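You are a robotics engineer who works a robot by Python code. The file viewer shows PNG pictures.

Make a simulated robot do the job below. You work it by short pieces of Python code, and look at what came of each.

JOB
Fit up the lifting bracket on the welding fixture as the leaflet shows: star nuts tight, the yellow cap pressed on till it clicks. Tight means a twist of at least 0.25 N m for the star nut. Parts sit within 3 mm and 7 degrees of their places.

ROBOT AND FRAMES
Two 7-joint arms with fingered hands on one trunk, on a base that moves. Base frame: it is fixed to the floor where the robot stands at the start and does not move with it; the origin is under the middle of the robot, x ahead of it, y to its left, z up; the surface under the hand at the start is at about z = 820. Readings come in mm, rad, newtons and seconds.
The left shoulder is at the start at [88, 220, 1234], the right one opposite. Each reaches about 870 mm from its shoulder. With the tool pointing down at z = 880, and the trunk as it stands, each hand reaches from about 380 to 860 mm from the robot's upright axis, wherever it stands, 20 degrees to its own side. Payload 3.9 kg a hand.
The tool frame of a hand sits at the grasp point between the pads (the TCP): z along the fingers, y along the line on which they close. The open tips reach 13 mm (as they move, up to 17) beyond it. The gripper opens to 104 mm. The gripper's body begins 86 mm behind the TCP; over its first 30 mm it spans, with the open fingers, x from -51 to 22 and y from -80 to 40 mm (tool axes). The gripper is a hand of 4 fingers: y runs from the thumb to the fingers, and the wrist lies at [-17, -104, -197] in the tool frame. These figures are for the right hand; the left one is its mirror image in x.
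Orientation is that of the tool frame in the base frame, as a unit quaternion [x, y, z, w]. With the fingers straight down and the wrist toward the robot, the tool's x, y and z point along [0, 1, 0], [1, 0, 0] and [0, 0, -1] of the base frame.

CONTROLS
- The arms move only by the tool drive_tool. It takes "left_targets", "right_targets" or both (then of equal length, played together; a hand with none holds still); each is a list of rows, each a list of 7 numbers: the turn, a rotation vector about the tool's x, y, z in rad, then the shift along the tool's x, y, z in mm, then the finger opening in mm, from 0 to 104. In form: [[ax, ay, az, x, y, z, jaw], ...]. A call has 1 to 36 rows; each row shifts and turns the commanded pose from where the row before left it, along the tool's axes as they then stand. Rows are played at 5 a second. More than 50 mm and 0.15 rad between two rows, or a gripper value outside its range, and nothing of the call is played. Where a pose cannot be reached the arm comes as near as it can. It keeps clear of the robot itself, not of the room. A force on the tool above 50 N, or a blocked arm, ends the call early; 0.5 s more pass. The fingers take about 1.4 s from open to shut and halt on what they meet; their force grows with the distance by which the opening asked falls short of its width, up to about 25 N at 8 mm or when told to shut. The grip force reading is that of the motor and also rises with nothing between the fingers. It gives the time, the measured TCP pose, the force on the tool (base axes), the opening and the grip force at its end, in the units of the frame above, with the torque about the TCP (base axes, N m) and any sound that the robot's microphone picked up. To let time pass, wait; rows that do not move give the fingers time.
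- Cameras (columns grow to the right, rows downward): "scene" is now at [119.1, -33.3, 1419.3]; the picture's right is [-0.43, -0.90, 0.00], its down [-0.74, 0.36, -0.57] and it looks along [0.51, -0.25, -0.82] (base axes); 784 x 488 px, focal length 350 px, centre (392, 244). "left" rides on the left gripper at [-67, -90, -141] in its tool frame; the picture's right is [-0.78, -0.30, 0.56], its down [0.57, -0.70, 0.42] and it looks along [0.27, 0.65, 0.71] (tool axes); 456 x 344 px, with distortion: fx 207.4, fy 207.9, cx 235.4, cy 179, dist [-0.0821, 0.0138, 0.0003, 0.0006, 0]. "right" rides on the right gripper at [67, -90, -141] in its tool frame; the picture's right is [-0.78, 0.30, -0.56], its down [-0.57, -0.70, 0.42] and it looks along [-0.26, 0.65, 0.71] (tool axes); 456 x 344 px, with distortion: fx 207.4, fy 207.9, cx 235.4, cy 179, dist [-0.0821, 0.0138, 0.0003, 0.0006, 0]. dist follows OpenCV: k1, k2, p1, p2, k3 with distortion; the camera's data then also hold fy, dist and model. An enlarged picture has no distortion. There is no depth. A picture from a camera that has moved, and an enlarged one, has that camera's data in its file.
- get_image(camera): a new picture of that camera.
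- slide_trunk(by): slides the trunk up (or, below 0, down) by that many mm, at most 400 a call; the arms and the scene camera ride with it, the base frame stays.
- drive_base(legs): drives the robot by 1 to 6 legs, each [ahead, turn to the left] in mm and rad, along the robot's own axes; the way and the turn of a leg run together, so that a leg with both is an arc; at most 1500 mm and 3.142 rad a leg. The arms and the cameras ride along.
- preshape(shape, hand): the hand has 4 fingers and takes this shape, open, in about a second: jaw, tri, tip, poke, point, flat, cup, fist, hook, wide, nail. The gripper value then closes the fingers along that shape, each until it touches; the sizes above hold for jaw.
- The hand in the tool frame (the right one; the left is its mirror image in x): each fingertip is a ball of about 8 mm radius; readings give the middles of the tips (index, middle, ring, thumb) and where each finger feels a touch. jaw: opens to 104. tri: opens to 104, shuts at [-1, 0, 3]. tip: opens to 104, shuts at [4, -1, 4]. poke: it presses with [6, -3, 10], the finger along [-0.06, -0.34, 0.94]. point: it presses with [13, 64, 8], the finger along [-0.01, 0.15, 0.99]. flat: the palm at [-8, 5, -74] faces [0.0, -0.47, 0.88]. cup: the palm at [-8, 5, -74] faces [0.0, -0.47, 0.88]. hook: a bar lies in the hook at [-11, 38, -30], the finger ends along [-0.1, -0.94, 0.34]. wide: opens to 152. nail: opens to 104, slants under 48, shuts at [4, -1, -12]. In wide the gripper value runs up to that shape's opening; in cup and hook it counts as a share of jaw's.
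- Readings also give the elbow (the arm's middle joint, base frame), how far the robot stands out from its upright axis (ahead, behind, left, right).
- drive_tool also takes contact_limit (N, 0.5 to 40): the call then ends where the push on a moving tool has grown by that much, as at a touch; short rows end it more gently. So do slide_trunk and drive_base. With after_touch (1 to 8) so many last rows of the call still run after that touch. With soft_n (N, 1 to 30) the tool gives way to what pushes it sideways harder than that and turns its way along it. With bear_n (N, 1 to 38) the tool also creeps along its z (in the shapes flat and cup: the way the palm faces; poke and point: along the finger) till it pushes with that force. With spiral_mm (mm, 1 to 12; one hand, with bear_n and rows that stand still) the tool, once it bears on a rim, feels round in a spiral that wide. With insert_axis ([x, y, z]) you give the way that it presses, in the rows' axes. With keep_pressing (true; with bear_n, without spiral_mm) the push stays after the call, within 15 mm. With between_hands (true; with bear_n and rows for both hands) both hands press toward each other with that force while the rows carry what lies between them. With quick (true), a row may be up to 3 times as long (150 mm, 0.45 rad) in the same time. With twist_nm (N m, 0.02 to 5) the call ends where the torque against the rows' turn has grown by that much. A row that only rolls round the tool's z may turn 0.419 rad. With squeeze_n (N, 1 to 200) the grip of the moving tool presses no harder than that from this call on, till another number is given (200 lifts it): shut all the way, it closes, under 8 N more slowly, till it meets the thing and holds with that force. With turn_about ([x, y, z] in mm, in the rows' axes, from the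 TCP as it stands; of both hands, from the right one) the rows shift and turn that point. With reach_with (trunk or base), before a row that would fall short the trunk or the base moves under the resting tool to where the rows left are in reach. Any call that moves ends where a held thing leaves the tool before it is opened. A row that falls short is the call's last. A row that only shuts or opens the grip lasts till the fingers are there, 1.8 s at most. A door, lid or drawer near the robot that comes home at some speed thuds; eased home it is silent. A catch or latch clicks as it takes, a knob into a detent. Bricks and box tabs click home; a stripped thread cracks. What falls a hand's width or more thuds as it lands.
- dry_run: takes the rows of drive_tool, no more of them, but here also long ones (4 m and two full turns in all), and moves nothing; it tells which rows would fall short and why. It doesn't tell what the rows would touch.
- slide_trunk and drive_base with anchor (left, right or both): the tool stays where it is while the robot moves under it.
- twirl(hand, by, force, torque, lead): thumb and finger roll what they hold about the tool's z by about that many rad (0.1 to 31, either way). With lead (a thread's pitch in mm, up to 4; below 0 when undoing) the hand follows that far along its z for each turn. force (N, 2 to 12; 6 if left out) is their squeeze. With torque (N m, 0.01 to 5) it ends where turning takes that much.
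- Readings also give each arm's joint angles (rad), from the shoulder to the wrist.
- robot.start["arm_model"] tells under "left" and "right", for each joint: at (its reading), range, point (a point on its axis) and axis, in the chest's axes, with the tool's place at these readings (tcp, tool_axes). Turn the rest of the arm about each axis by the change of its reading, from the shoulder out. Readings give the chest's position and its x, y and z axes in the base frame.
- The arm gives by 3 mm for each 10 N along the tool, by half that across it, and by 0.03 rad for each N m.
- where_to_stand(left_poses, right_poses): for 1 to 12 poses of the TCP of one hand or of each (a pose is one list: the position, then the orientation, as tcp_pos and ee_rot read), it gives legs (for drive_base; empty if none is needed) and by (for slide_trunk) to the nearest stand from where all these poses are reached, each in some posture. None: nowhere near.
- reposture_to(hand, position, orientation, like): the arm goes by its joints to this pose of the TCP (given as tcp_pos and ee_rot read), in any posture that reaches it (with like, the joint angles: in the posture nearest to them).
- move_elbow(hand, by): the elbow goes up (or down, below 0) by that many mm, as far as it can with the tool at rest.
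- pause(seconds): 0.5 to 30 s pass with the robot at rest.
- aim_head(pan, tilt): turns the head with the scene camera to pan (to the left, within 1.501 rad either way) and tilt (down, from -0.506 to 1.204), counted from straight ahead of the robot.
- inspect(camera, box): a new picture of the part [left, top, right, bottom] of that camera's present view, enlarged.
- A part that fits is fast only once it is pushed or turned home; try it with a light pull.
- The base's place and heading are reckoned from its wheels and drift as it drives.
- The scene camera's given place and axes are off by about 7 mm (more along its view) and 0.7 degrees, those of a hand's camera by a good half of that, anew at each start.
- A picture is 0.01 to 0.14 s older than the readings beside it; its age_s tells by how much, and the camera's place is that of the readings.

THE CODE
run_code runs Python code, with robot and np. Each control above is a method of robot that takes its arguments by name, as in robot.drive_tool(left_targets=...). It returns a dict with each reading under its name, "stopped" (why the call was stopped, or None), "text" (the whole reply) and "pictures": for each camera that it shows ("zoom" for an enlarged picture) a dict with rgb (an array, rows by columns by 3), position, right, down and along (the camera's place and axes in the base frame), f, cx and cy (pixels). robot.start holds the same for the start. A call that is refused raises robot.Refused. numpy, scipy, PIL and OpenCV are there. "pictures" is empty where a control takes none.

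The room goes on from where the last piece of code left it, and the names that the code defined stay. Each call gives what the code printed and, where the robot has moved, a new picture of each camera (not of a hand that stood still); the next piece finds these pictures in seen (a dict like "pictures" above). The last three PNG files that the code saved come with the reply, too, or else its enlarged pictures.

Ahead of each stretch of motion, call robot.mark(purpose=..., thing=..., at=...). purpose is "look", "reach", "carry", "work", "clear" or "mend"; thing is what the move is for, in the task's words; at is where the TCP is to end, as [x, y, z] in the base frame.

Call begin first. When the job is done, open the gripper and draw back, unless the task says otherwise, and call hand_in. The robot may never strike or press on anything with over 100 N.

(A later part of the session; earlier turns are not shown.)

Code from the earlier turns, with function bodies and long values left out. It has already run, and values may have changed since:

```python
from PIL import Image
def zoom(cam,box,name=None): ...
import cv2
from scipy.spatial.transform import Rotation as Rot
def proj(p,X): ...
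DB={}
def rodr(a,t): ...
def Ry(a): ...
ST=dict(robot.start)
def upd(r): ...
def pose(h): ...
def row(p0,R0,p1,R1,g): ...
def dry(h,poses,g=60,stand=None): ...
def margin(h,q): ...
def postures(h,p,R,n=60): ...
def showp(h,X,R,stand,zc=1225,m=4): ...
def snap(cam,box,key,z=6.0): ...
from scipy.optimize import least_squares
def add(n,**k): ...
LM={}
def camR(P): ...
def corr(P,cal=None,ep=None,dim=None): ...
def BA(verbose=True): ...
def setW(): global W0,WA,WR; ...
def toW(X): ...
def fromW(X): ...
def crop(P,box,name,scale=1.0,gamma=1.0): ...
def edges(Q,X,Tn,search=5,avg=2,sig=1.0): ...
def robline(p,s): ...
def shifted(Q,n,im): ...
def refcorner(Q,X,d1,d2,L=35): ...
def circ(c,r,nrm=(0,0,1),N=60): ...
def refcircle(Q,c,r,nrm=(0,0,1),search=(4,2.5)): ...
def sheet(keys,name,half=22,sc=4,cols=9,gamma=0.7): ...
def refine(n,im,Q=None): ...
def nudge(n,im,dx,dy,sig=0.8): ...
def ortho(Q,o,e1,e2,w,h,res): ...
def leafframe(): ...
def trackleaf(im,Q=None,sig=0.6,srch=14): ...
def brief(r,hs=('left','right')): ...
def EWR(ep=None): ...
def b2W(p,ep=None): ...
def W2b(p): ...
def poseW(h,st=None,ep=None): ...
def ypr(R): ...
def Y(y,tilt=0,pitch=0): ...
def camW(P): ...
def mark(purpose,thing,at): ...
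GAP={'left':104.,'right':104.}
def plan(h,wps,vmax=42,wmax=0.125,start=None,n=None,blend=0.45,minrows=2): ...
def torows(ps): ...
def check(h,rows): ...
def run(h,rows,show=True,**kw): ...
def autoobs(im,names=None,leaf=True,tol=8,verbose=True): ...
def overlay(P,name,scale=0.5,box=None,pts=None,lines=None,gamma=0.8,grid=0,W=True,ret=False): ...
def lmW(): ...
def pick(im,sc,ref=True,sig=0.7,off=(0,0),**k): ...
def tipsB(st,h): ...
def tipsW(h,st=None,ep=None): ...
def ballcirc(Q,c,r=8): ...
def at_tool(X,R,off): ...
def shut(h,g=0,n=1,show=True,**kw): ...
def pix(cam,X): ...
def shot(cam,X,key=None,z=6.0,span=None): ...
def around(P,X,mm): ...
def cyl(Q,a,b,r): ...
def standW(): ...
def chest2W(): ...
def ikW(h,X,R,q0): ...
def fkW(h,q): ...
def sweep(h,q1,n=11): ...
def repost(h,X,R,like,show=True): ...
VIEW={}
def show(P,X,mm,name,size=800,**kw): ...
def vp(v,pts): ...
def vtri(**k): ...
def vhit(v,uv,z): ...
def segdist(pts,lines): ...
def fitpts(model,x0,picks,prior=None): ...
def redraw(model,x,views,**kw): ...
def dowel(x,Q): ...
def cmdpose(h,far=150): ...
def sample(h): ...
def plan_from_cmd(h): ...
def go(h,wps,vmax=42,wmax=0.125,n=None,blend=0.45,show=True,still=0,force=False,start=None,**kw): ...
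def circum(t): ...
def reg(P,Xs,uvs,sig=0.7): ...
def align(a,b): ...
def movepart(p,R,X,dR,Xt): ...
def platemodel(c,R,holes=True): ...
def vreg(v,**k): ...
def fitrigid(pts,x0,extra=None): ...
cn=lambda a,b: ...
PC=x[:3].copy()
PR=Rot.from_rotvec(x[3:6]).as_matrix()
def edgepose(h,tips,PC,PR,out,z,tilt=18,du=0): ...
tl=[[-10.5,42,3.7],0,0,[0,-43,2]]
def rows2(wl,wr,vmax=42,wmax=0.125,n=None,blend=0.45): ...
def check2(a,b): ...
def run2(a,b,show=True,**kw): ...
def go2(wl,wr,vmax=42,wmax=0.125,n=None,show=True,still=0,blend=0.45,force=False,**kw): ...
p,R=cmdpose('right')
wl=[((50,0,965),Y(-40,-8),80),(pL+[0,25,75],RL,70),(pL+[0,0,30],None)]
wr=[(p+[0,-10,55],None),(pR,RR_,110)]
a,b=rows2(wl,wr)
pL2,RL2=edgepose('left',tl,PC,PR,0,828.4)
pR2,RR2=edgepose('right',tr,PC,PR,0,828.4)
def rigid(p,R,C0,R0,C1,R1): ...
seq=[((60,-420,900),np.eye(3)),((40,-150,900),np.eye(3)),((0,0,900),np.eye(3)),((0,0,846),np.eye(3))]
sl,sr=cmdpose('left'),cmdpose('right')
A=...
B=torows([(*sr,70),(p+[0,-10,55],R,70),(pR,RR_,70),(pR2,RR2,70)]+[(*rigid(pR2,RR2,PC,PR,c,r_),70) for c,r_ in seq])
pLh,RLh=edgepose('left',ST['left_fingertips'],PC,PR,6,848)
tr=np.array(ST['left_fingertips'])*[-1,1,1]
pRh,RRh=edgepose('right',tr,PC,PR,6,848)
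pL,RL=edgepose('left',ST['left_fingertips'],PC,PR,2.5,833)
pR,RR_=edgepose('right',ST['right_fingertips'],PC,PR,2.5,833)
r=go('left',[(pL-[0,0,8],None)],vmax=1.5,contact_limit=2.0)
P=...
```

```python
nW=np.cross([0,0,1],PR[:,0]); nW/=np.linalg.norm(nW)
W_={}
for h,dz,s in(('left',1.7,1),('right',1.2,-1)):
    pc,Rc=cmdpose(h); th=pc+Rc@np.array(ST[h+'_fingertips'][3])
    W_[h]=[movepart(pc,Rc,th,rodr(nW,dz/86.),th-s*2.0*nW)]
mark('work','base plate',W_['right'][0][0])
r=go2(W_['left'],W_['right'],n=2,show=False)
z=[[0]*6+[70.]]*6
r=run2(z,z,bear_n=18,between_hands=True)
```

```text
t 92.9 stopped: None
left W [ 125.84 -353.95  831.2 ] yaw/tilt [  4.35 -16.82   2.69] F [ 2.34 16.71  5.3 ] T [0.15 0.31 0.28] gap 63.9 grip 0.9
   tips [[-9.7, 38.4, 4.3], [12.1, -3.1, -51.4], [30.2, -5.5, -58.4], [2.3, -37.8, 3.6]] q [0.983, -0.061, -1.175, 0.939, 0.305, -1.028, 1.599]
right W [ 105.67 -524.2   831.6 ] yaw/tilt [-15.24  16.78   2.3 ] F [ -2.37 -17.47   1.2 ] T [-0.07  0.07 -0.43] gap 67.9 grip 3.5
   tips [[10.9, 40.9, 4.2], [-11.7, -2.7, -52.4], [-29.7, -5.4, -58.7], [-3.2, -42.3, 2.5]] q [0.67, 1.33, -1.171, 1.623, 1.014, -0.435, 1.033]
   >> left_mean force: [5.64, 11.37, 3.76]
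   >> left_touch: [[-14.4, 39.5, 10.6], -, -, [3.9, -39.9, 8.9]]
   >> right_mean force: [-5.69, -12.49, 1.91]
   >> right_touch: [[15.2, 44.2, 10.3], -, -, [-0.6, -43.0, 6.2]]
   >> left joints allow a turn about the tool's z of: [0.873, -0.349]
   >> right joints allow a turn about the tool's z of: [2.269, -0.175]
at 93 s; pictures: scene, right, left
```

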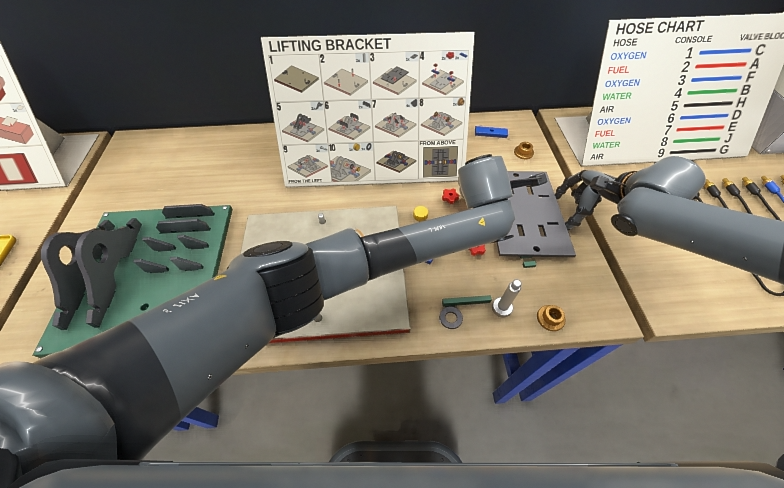

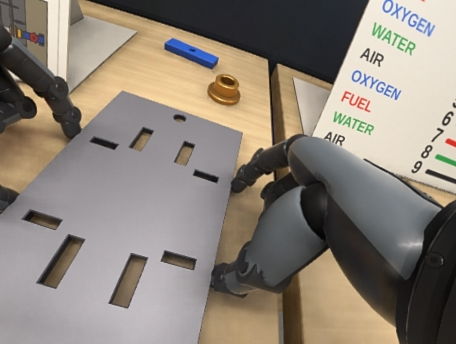

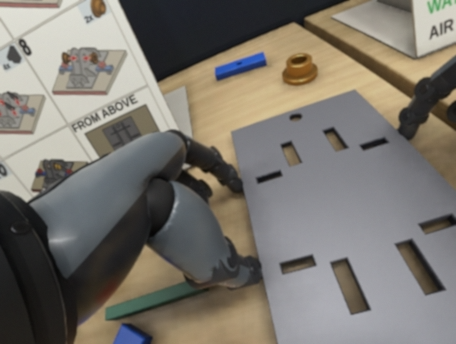

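```python
def move2(dW,dR=np.eye(3),about=None,n=6,still=2,**kw):
    (pl,Rl),(pr_,Rr)=cmdpose('left'),cmdpose('right'); C=(pl+pr_)/2 if about is None else np.array(about,float)
    return go2([movepart(pl,Rl,C,dR,C+dW)],[movepart(pr_,Rr,C,dR,C+dW)],n=n,still=still,**kw)
mark('carry','base plate',(0,-85,848))
r=move2(np.array([0,0,14.]),n=7,still=3,bear_n=24,between_hands=True)
for h,nm in(('left','a.png'),('right','b.png')):
    pc,Rc=cmdpose(h); P=shot(h,pc,h[0]+'12',span=(150,190)); show(P,pc,65,nm,gamma=0.7)
P=shot('scene',(60,-470,830),'s12'); overlay(P,'c.png',1.3,lines=platemodel(PC,PR))
```

```text
t 95.4 stopped: None
left W [ 127.34 -355.94  836.2 ] yaw/tilt [  5.04 -16.09   2.98] F [ 1.4  22.87 -8.3 ] T [0.26 0.13 0.42] gap 64.7 grip 0.5
   tips [[-9.4, 36.8, 4.3], [11.2, -4.6, -47.5], [30.3, -6.2, -54.8], [5.2, -38.7, 3.1]] q [0.991, -0.068, -1.166, 0.944, 0.305, -1.058, 1.597]
right W [ 104.29 -522.79  836.5 ] yaw/tilt [-16.33  15.99   3.49] F [ -1.83 -23.14  -8.9 ] T [-0.19  0.27 -0.7 ] gap 67.3 grip 0.7
   tips [[10.7, 42.0, 3.7], [-11.4, -3.4, -49.1], [-30.0, -7.6, -56.6], [-4.0, -40.4, 1.4]] q [0.674, 1.347, -1.161, 1.655, 1.002, -0.478, 1.063]
   >> left_mean force: [8.5, 21.58, -8.08]
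   >> left_touch: [[-15.0, 38.4, 10.2], -, -, [-0.9, -40.4, 5.6]]
   >> right_mean force: [-9.9, -21.27, -9.3]
   >> right_touch: [[15.0, 45.1, 9.6], -, -, [2.3, -40.3, 4.7]]
   >> left joints allow a turn about the tool's z of: [1.047, -0.349]
   >> right joints allow a turn about the tool's z of: [0.873, -0.175]
at 95 s; pictures: scene, right, left, a.png, b.png, c.png
```

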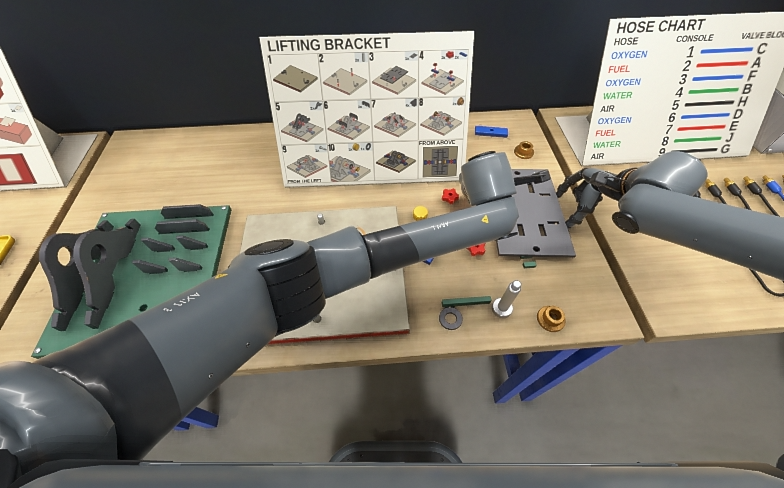

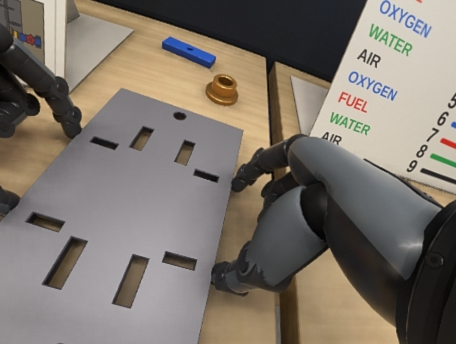

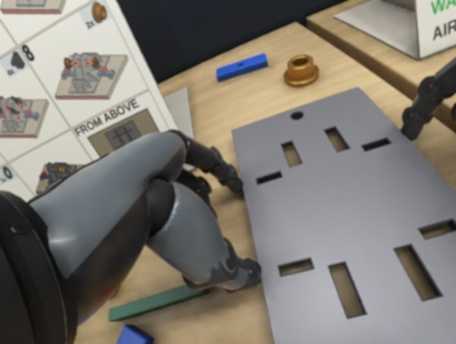

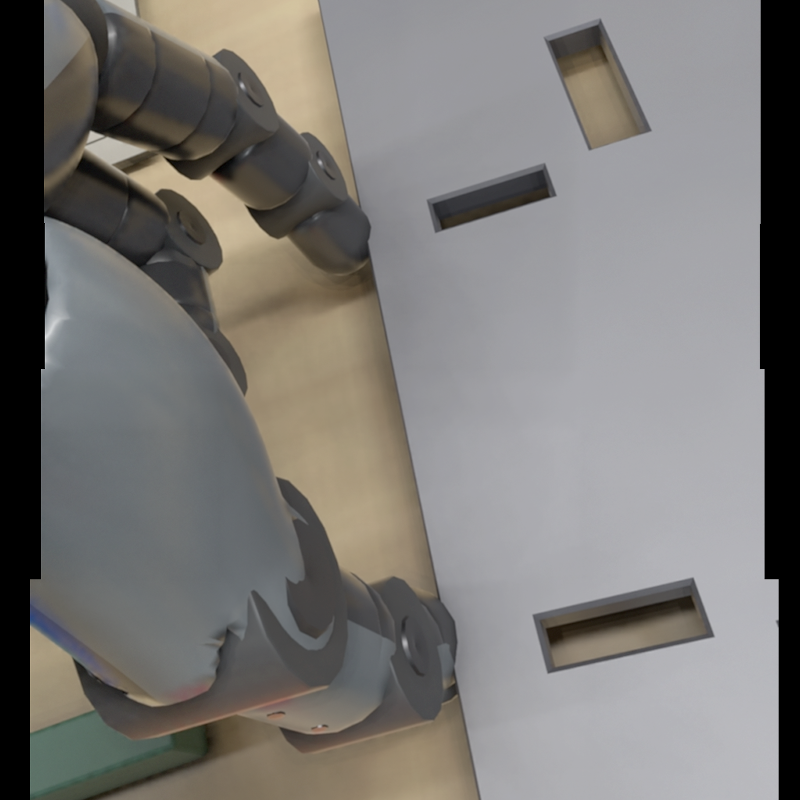

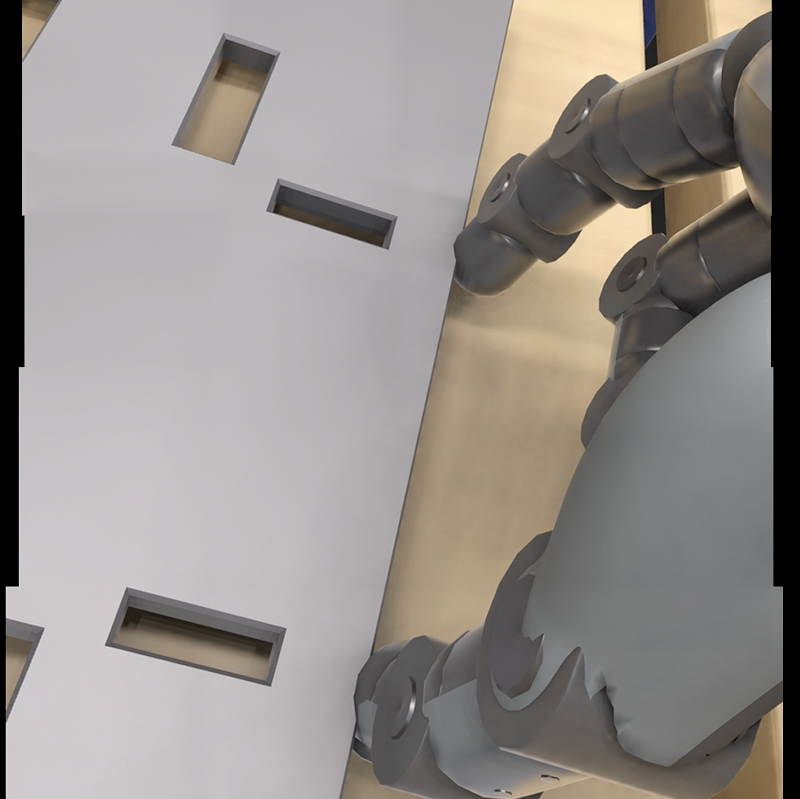

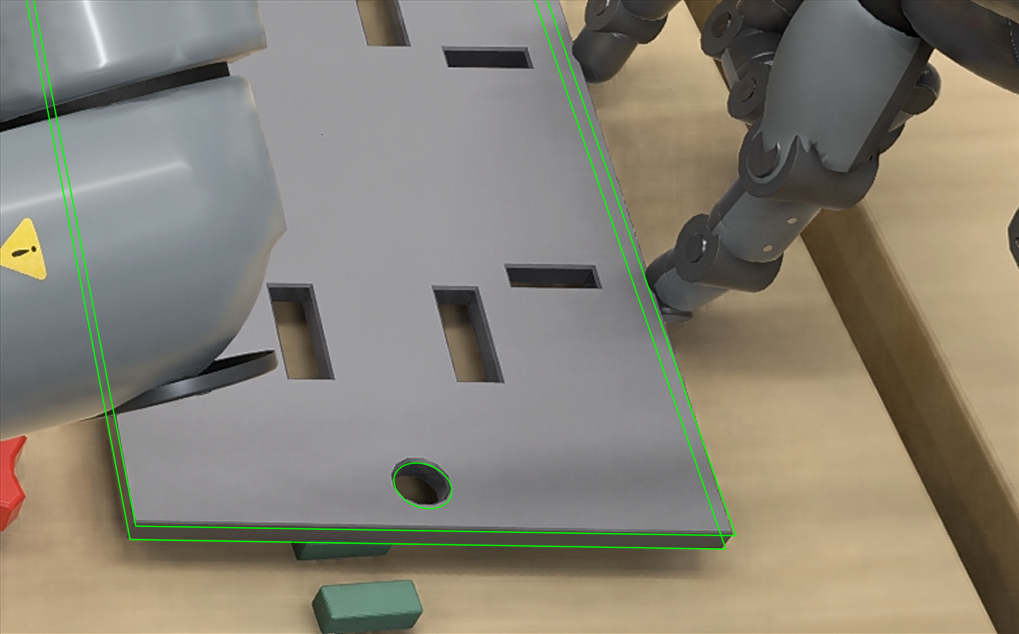

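```python
for h in('left','right'): pc,Rc=cmdpose(h); print(h,pc,ypr(Rc))
BX={'left':[230,130,306,187.3],'right':[165,130,241,187.3]}; BX2={'left':[250,235,326,292.3],'right':[145,235,221,292.3]}
def grab(): return [zoom(h,B[h])['rgb'] for B in(BX,BX2) for h in('left','right')]
g0=grab()
r=move2(np.array([0,0,20.]),n=7,still=2,bear_n=26,between_hands=True)
g1=grab()
def flick(g0,g1,name):
    ims=[np.dstack([cv2.cvtColor(a,cv2.COLOR_RGB2GRAY),cv2.cvtColor(b,cv2.COLOR_RGB2GRAY),cv2.cvtColor(b,cv2.COLOR_RGB2GRAY)]) for a,b in zip(g0,g1)]
    Image.fromarray(np.vstack([np.hstack(ims[:2]),np.hstack(ims[2:])])).resize((1368,1032)).save(name)
flick(g0,g1,'a.png')
```

```text
left [ 120.99 -369.4   845.62] [  3.14 -17.69   2.48]
right [ 107.3  -507.48  845.1 ] [-13.96  17.69   2.3 ]
t 97.5 stopped: stopped in row 9 (right hand): the held thing left the tool; the commanded pose is now the measured one
left W [ 124.31 -356.13  857.4 ] yaw/tilt [  6.07 -15.99   3.21] F [ 0.13 -0.06 -0.4 ] T [ 0.   -0.04  0.03] gap 72.5 grip 0.1
   tips [[-11.7, 41.9, 3.6], [10.6, -4.1, -46.1], [30.1, -7.3, -53.6], [-0.2, -43.9, 2.5]] q [1.007, -0.065, -1.133, 0.981, 0.312, -1.121, 1.592]
right W [ 102.6  -522.58  858.4 ] yaw/tilt [-17.53  15.8    3.61] F [ 0.32  0.01 -0.3 ] T [ 0.01 -0.04  0.  ] gap 73.5 grip 0.0
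   tips [[10.7, 42.0, 3.7], [-10.7, -3.7, -45.9], [-30.3, -6.6, -54.7], [-0.5, -43.5, 3.2]] q [0.686, 1.384, -1.141, 1.7, 1.016, -0.522, 1.086]
   >> left_mean force: [10.47, 21.6, -6.96]
   >> right_mean force: [-10.38, -21.9, -8.97]
   >> left joints allow a turn about the tool's z of: [1.047, -0.349]
   >> right joints allow a turn about the tool's z of: [2.269, -0.175]
   >> stopped in row 9 (right hand): the held thing left the tool; the commanded pose is now the measured one
at 98 s; pictures: scene, right, left, a.png
```

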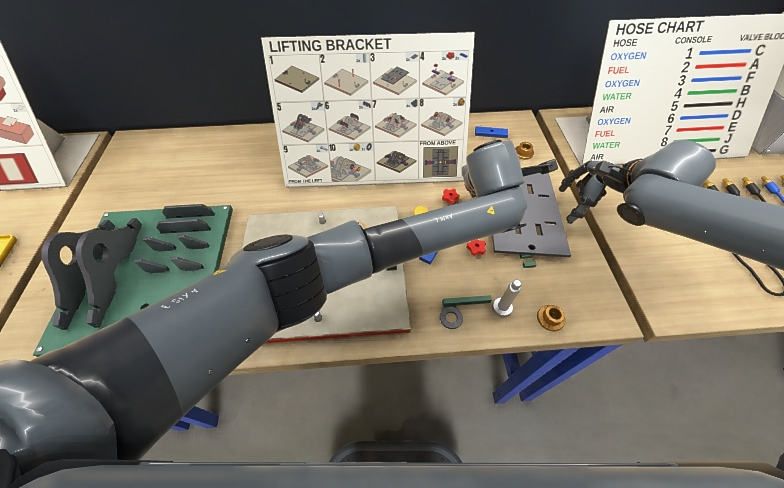

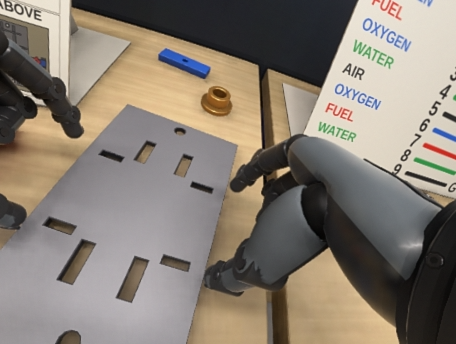

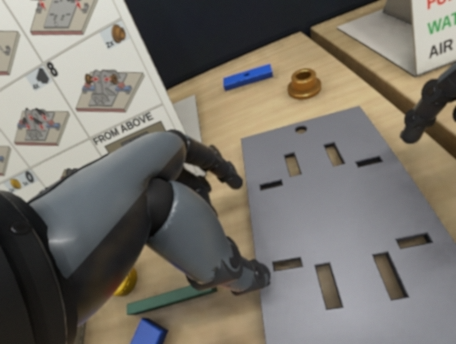

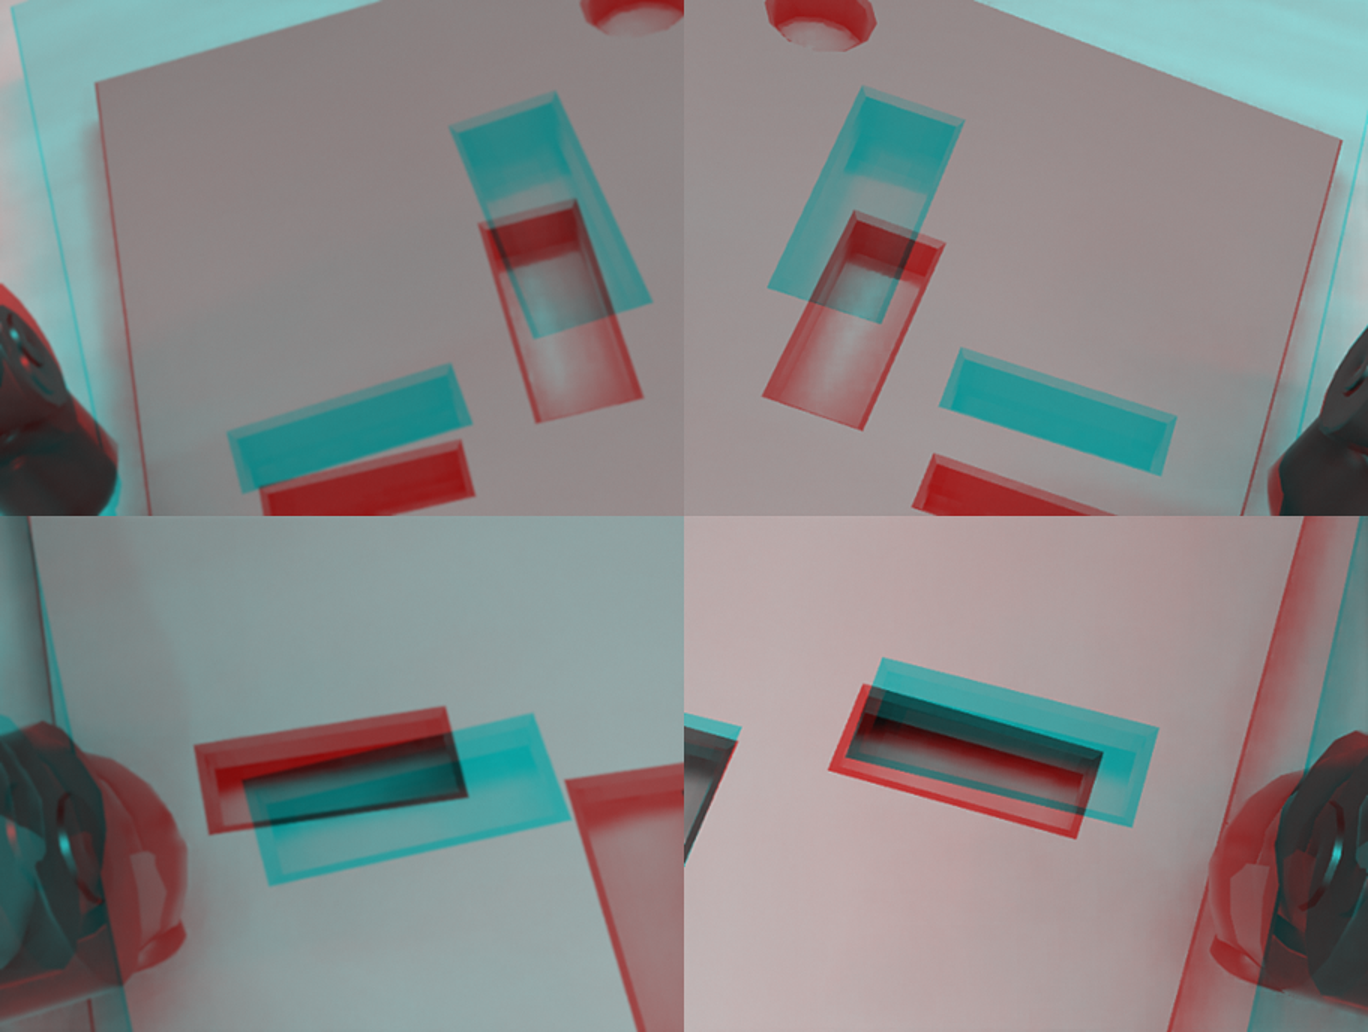

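```python
snap('scene',[455,160,600,280],'s13'); snap('left',[140,50,456,344],'l13'); snap('right',[0,30,260,344],'r13')
overlay(DB['s13'],'a.png',1.3,gamma=0.8); overlay(DB['l13'],'b.png',0.55,gamma=0.8,pts={k:toW(LM[k]) for k in('bush2','clamp2','leafBR','nut2')}); overlay(DB['r13'],'c.png',0.55,gamma=0.8,pts={k:toW(LM[k]) for k in('bush2','clamp2','leafBR','nut2')})
VIEW['a']=(DB['s13'],(0,0),1.3);VIEW['b']=(DB['l13'],(0,0),0.55);VIEW['c']=(DB['r13'],(0,0),0.55)
```

```text
at 98 s; pictures: a.png, b.png, c.png
```

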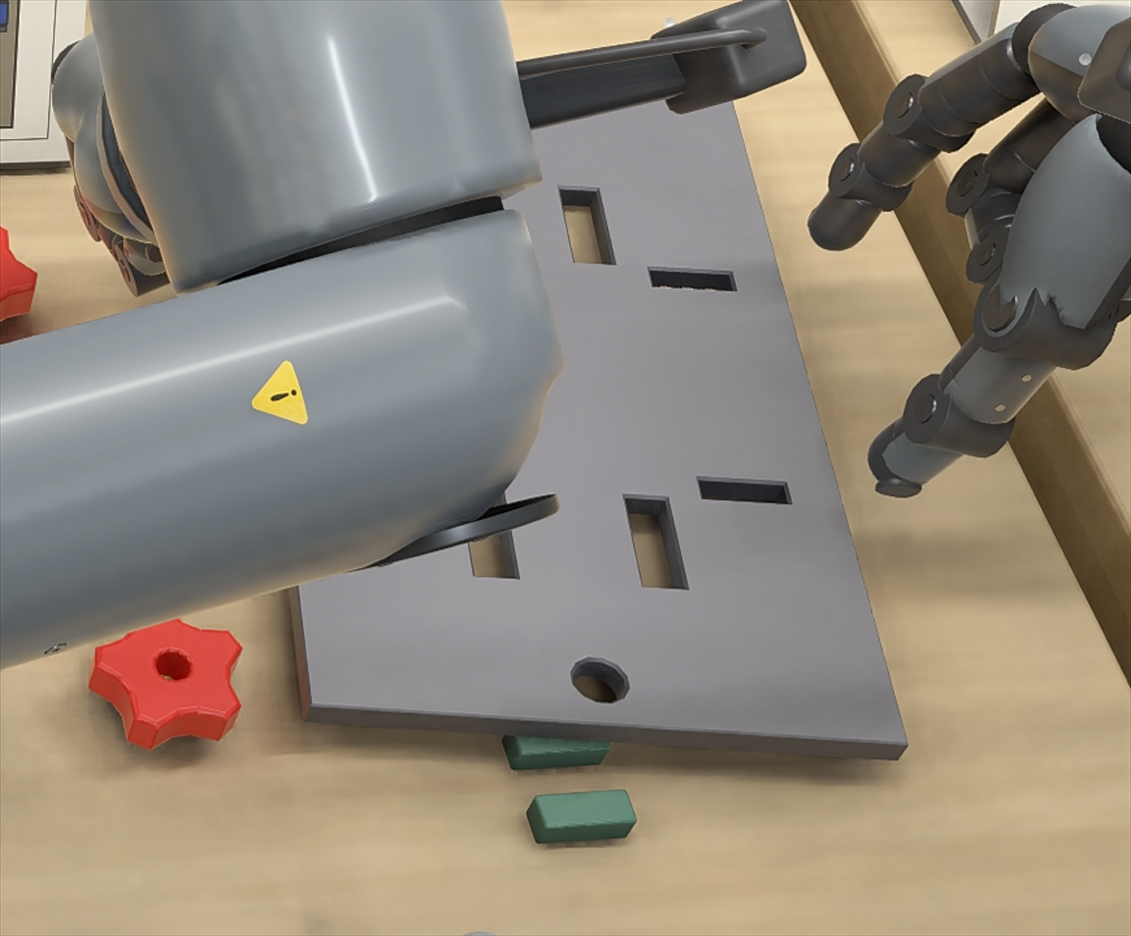

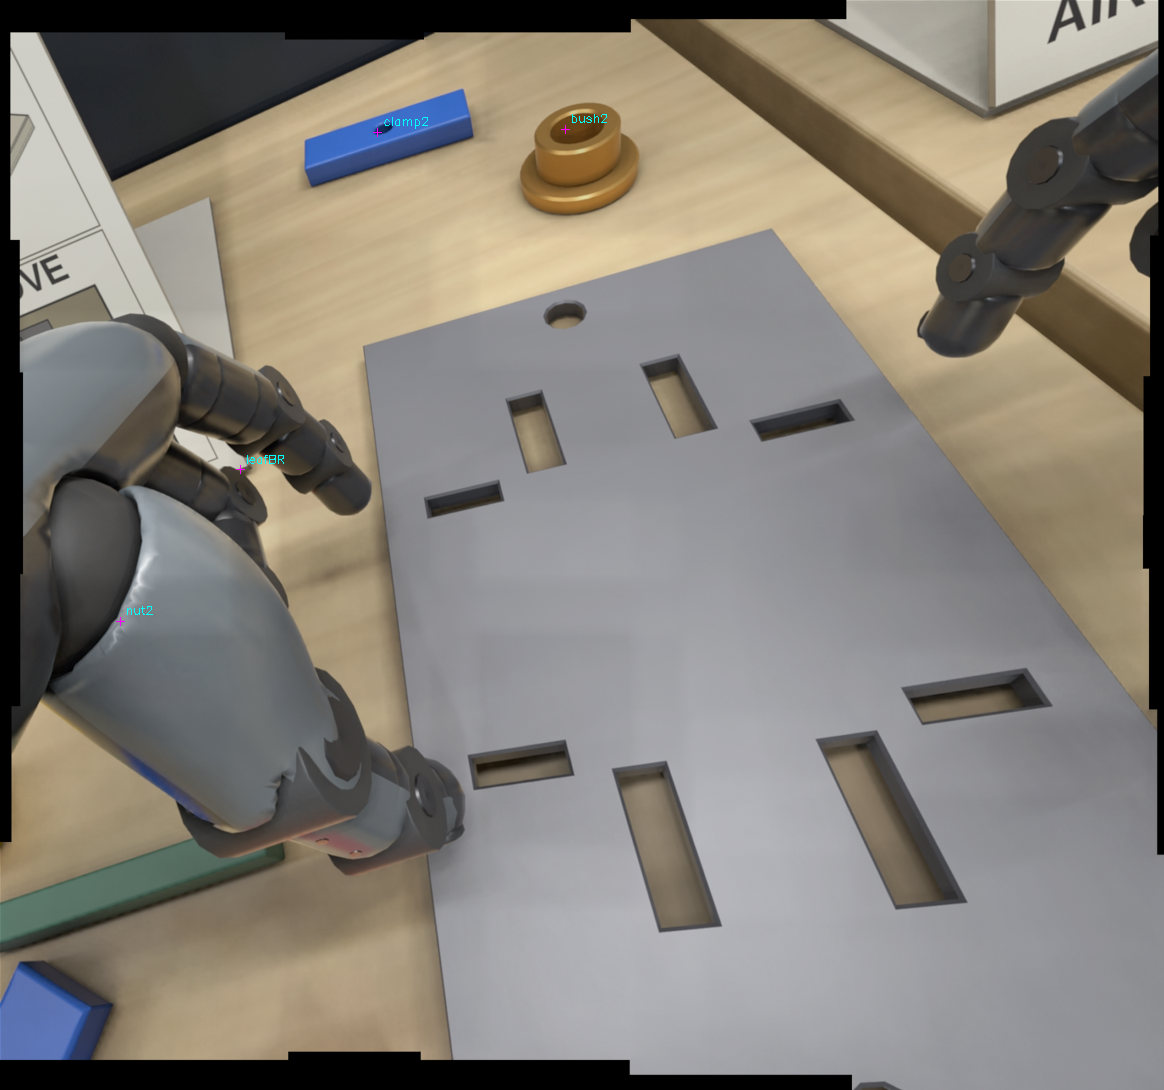

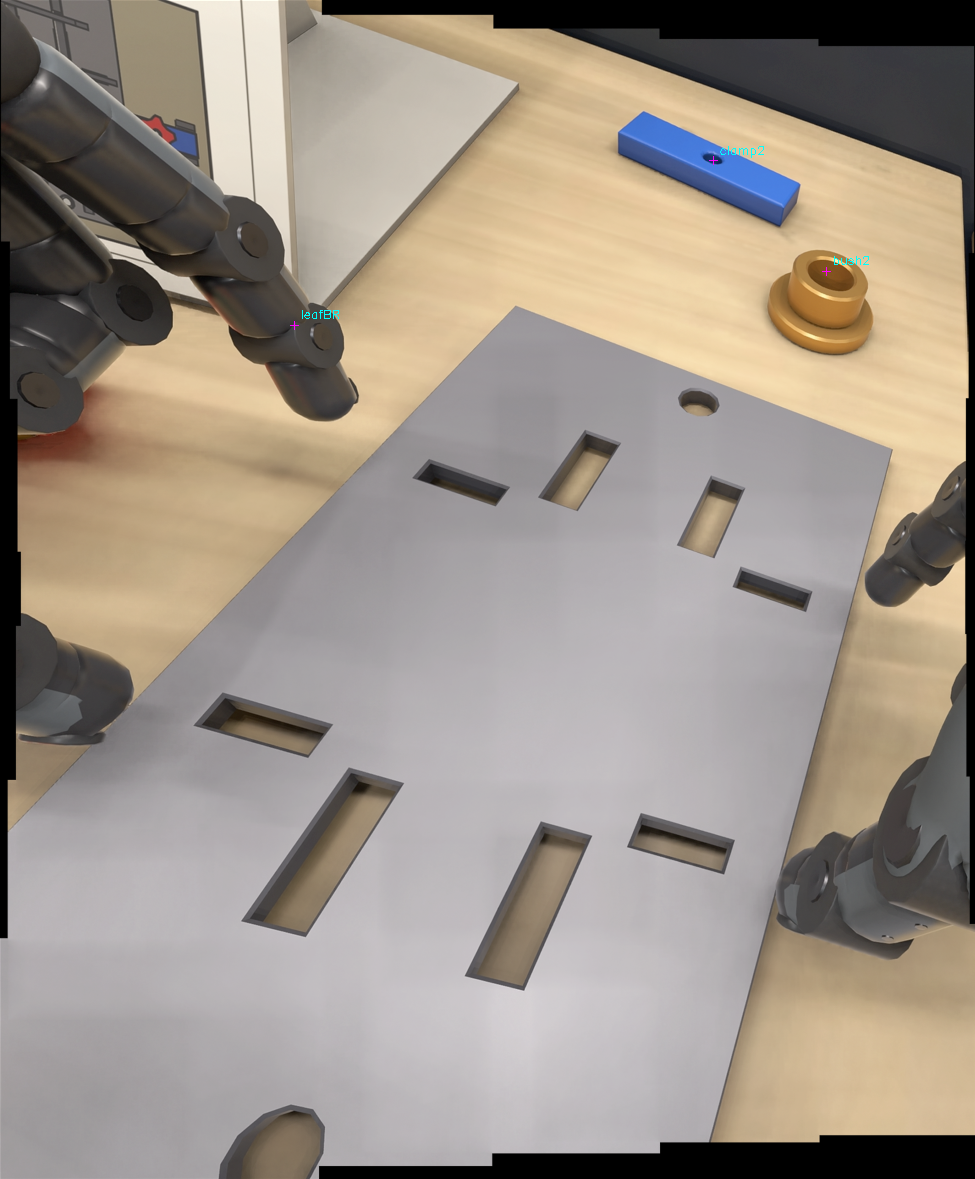

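```python
def fitrigid2(pts,x0,fixed=(),extra=None,sig=1.0):
    """as fitrigid, with the pictures' poses free within their noise; fixed: (view,uv,W point)"""
    vs=sorted({v for v,_,_ in pts}|{v for v,_,_ in fixed}); n=len(x0)
    def f(x):
        Qs={}
        for i,v in enumerate(vs): VIEW[v][0]['dim']=x[n+6*i:n+6*i+6]; Qs[v]=camW(VIEW[v][0])
        R=Rot.from_rotvec(x[3:6]).as_matrix()
        o=[(proj(Qs[v],x[:3]+R@np.array(L(x) if callable(L) else L,float))-vp(v,uv)[1][0])/sig for v,uv,L in pts]
        o+=[(proj(Qs[v],np.array(X,float))-vp(v,uv)[1][0])/sig for v,uv,X in fixed]
        for i,v in enumerate(vs): o.append(x[n+6*i:n+6*i+6]/(np.r_[.3,.3,.3,.5,.5,.5] if VIEW[v][0]['cam']=='scene' else np.r_[1,1,1,2,2,2.]))
        if extra: o.append(np.atleast_1d(extra(x)))
        return np.concatenate(o)
    so=least_squares(f,np.r_[x0,np.zeros(6*len(vs))],loss='soft_l1'); f(so.x)
    print('res',np.linalg.norm(so.fun[:2*(len(pts)+len(fixed))].reshape(-1,2),axis=1).round(1)*sig); print('dims',so.x[n:].reshape(-1,6)); return so.x[:n]
def slot(v,kind,su,sv,c):
    # c: corners in order far-left, far-right, near-right, near-left
    k=8 if kind=='L' else 12; out=[]
    for q,(far,left) in zip(c,((1,1),(1,0),(0,0),(0,1))):
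        if q is None: continue
        iu=k+(1 if far==(su>0) else 0); iv=k+2+(1 if left==(sv>0) else 0)
        out.append((v,q,(lambda iu,iv:(lambda x:[su*x[iu],sv*x[iv],0]))(iu,iv)))
    return out
pts=[('a',(907,744),cn(-1,-1)),('a',(312,703),cn(-1,1)),('a',(600,679),(-107.85,0,0)),('b',(364,346),cn(1,1)),('b',(772,229),cn(1,-1)),('b',(565,315),(107.85,0,0)),('c',(516,306),cn(1,1)),('c',(892,450),cn(1,-1)),('c',(699,402),(107.85,0,0))]
pts+=slot('a','L',1,-1,[(557,185),(599,188),(616,265),(573,263)])+slot('a','G',1,-1,[(648,266),(733,270),(737,292),(652,288)])+slot('a','G',-1,-1,[(697,476),(787,480),(792,505),(702,500)])+slot('a','L',-1,-1,[(623,494),(668,496),(690,590),(644,587)])
pts+=slot('b','L',1,1,[(506,399),(543,390),(567,464),(527,473)])+slot('b','L',1,-1,[(640,363),(679,354),(718,428),(676,438)])+slot('b','G',1,1,[(424,498),(500,480),(504,501),(427,518)])+slot('b','G',-1,-1,[(901,687),(1027,668),(1053,706),(922,724)])+slot('b','L',-1,1,[(612,769),(667,761),(722,926),(659,932)])+slot('b','L',-1,-1,[(816,739),(877,730),(967,902),(896,909)])+slot('b','G',-1,1,[(468,755),(566,740),(574,775),(473,790)])
pts+=slot('c','L',1,1,[(585,430),(621,443),(577,510),(538,497)])+slot('c','L',-1,1,[(349,768),(404,783),(306,937),(241,921)])+slot('c','L',-1,-1,[(541,822),(592,836),(524,990),(465,976)])+slot('c','G',-1,-1,[(640,814),(735,841),(724,874),(627,847)])+slot('c','G',1,1,[(429,459),(510,487),(496,506),(413,478)])+slot('c','G',-1,1,[(223,693),(333,725),(308,757),(194,725)])
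x=fitrigid2(pts,[115,-430,830,0,0.04,-0.14,121.5,74.5,46,78,16,28,35,43,36,62],fixed=[('a',(174,663),toW(LM['nut1'])),('b',(384,129),toW(LM['clamp2'])),('c',(712,158),toW(LM['clamp2']))])
print(x,Rot.from_rotvec(x[3:6]).as_euler('ZYX',degrees=True)); PC=x[:3].copy(); PR=Rot.from_rotvec(x[3:6]).as_matrix(); SLOT=x[8:16].copy()
print('nut1 lobes',[vhit('a',q,837).round(1) for q in[(241,648),(239,706),(178,620),(150,720),(90,680)]],toW(LM['nut1']))
print('blocks',[vhit('a',q,829.5).round(1) for q in[(537,795),(627,790),(636,818),(546,823)]])
pc,Rc=cmdpose('left'); print('left mid PIP/DIP',[Rc.T@(vtri(c=a_,b=b_)[0]-pc) for a_,b_ in[((132,301),(246,490))]], 'index DIP',Rc.T@(vtri(c=(321,335),b=(336,444))[0]-pc))
```

```text
res [1.5 0.1 0.6 0.5 0.5 0.7 0.4 0.6 0.7 0.3 0.6 0.5 0.8 0.7 0.9 0.8 1.3 0.7 1.5 0.9 0.7 0.2 0.8 0.3 1.2 0.8 2.4 0.2 1.  1.6 0.6 0.8 2.4 1.  1.4 1.3 1.5 1.2 0.2
 0.8 1.  0.5 1.  0.4 0.2 0.3 0.5 0.8 0.3 0.5 0.7 1.1 1.4 0.7 0.2 2.1 0.8 0.6 0.9 1.  1.2 0.2 0.5 0.7 0.3 1.5 1.  0.3 0.5 0.2 0.3 0.2 1.  1.  0.7 1.  0.3 1.4
 0.5 0.4]
dims [[-0.1   0.12 -0.04 -0.13 -0.1   0.02]
 [-1.04  1.09  0.53 -0.38 -5.28 -0.69]
 [ 0.09  0.01  0.76 -2.24  0.48  1.28]]
[ 119.12 -437.71  828.51    0.01    0.04   -0.16  121.35   74.66   43.96   76.19   15.91   28.16   35.97   44.11   36.89   61.23] [-8.94  2.16  0.15]
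nut1 lobes [array([  26.8, -329.5,  837. ]), array([   9.2, -324.9,  837. ]), array([  36.8, -315.2,  837. ]), array([   6.7, -301.5,  837. ]), array([  20. , -288.8,  837. ])] [  23.05 -310.94  837.  ]
blocks [array([ -18.4, -396.3,  829.5]), array([ -18.7, -419.3,  829.5]), array([ -26.9, -419. ,  829.5]), array([ -26.6, -396.2,  829.5])]
left mid PIP/DIP [array([  1.63,  31.33, -27.94])] index DIP [-17.93  46.48  -7.4 ]
at 98 s; pictures: scene
```

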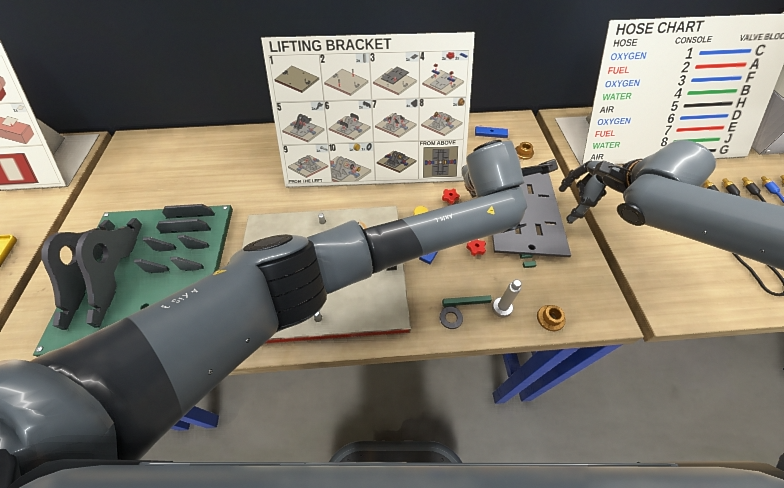

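```python
TIPS={'left':np.array([[-11.3,41.9,4.0],[0,0,0],[0,0,0],[0.1,-43.6,3.1]]),'right':np.array([[10.9,42.0,3.9],[0,0,0],[0,0,0],[0,-43.6,3.2]])}
def edgepose2(h,out,z,ui=4,tilt=18,dth=2.0):
    s=1 if h=='left' else -1; ti,tt=TIPS[h][0],TIPS[h][3]; e=PR[:,0]*[1,1,0]; e/=np.linalg.norm(e); n=np.cross([0,0,1],e)
    f=lambda a:(lambda d:[d@n,d[2]+dth])(Y(a[0],-s*tilt,a[1])@(ti-tt))
    a=least_squares(f,[0,0]).x; R=Y(a[0],-s*tilt,a[1]); m=PC+ui*e+s*(75+8+out)*n; m[2]=z
    return m-R@ti,R
pL,RL=edgepose2('left',2.5,832); pR,RR_=edgepose2('right',2.5,832)
mark('mend','base plate',pR)
r=go2([(pL+[0,2,14],RL),(pL,None)],[(pR+[0,-2,14],RR_),(pR,None)],vmax=12,show=False)
r=go('right',[(pR-[0,0,7],None)],vmax=1.5,contact_limit=2.0)
r=go('left',[(pL-[0,0,7],None)],vmax=1.5,contact_limit=2.0)
for h in('left','right'):
    pc,Rc=cmdpose(h); print(h,pc,(pc+TIPS[h]@Rc.T)[[0,3]],tipsW(h)[[0,3]])
snap('left',[200,100,456,300],'l14'); snap('right',[0,90,260,300],'r14')
overlay(DB['l14'],'a.png',0.7,gamma=0.7); overlay(DB['r14'],'b.png',0.7,gamma=0.7)
```

```text
t 101.0 stopped: stopped in row 5 (right hand): the force on the tool changed by as much as was asked; the commanded pose now lies on the row's line, as far along as the tool got
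right W [  66.62 -523.57  832.  ] yaw/tilt [-17.18  17.88   3.59] F [-0.41 -0.05  1.  ] T [-0.01 -0.04  0.  ] gap 73.8 grip 0.1
   tips [[10.8, 42.1, 5.2], [-10.7, -3.7, -45.9], [-30.3, -6.6, -54.7], [-0.5, -43.5, 3.2]] q [0.552, 1.431, -1.119, 1.759, 0.908, -0.412, 1.171]
   >> right_touch: [[6.0, 45.9, 12.5], -, -, -]
   >> right joints allow a turn about the tool's z of: [2.618, -0.175]
   >> stopped in row 5 (right hand): the force on the tool changed by as much as was asked; the commanded pose now lies on the row's line, as far along as the tool got
t 102.8 stopped: stopped in row 7 (left hand): the force on the tool changed by as much as was asked; the commanded pose now lies on the row's line, as far along as the tool got
left W [  94.71 -339.21  833.1 ] yaw/tilt [ -0.25 -18.03   3.06] F [ 0.44 -0.05  0.5 ] T [-0.02 -0.04 -0.04] gap 71.7 grip 0.0
   tips [[-11.7, 41.9, 3.6], [10.6, -4.1, -46.1], [30.1, -7.3, -53.6], [-0.2, -43.9, 2.5]] q [0.906, 0.079, -1.211, 1.197, 0.3, -1.058, 1.588]
   >> left_touch: [[-6.1, 45.8, 12.0], -, -, -]
   >> right_touch: [[6.0, 46.1, 12.0], -, -, -]
   >> left joints allow a turn about the tool's z of: [1.047, -0.698]
   >> stopped in row 7 (left hand): the force on the tool changed by as much as was asked; the commanded pose now lies on the row's line, as far along as the tool got
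left [  95.25 -340.13  831.58] [[ 136.82 -352.99  829.11]
 [  51.54 -340.09  830.87]] [[ 136.3  -352.32  831.17]
 [  50.73 -339.25  833.02]]
right [  66.41 -523.21  832.86] [[ 109.88 -523.71  830.08]
 [  24.69 -510.14  832.33]] [[ 110.2  -523.77  827.87]
 [  24.86 -511.    831.4 ]]
at 103 s; pictures: scene, right, left, a.png, b.png
```

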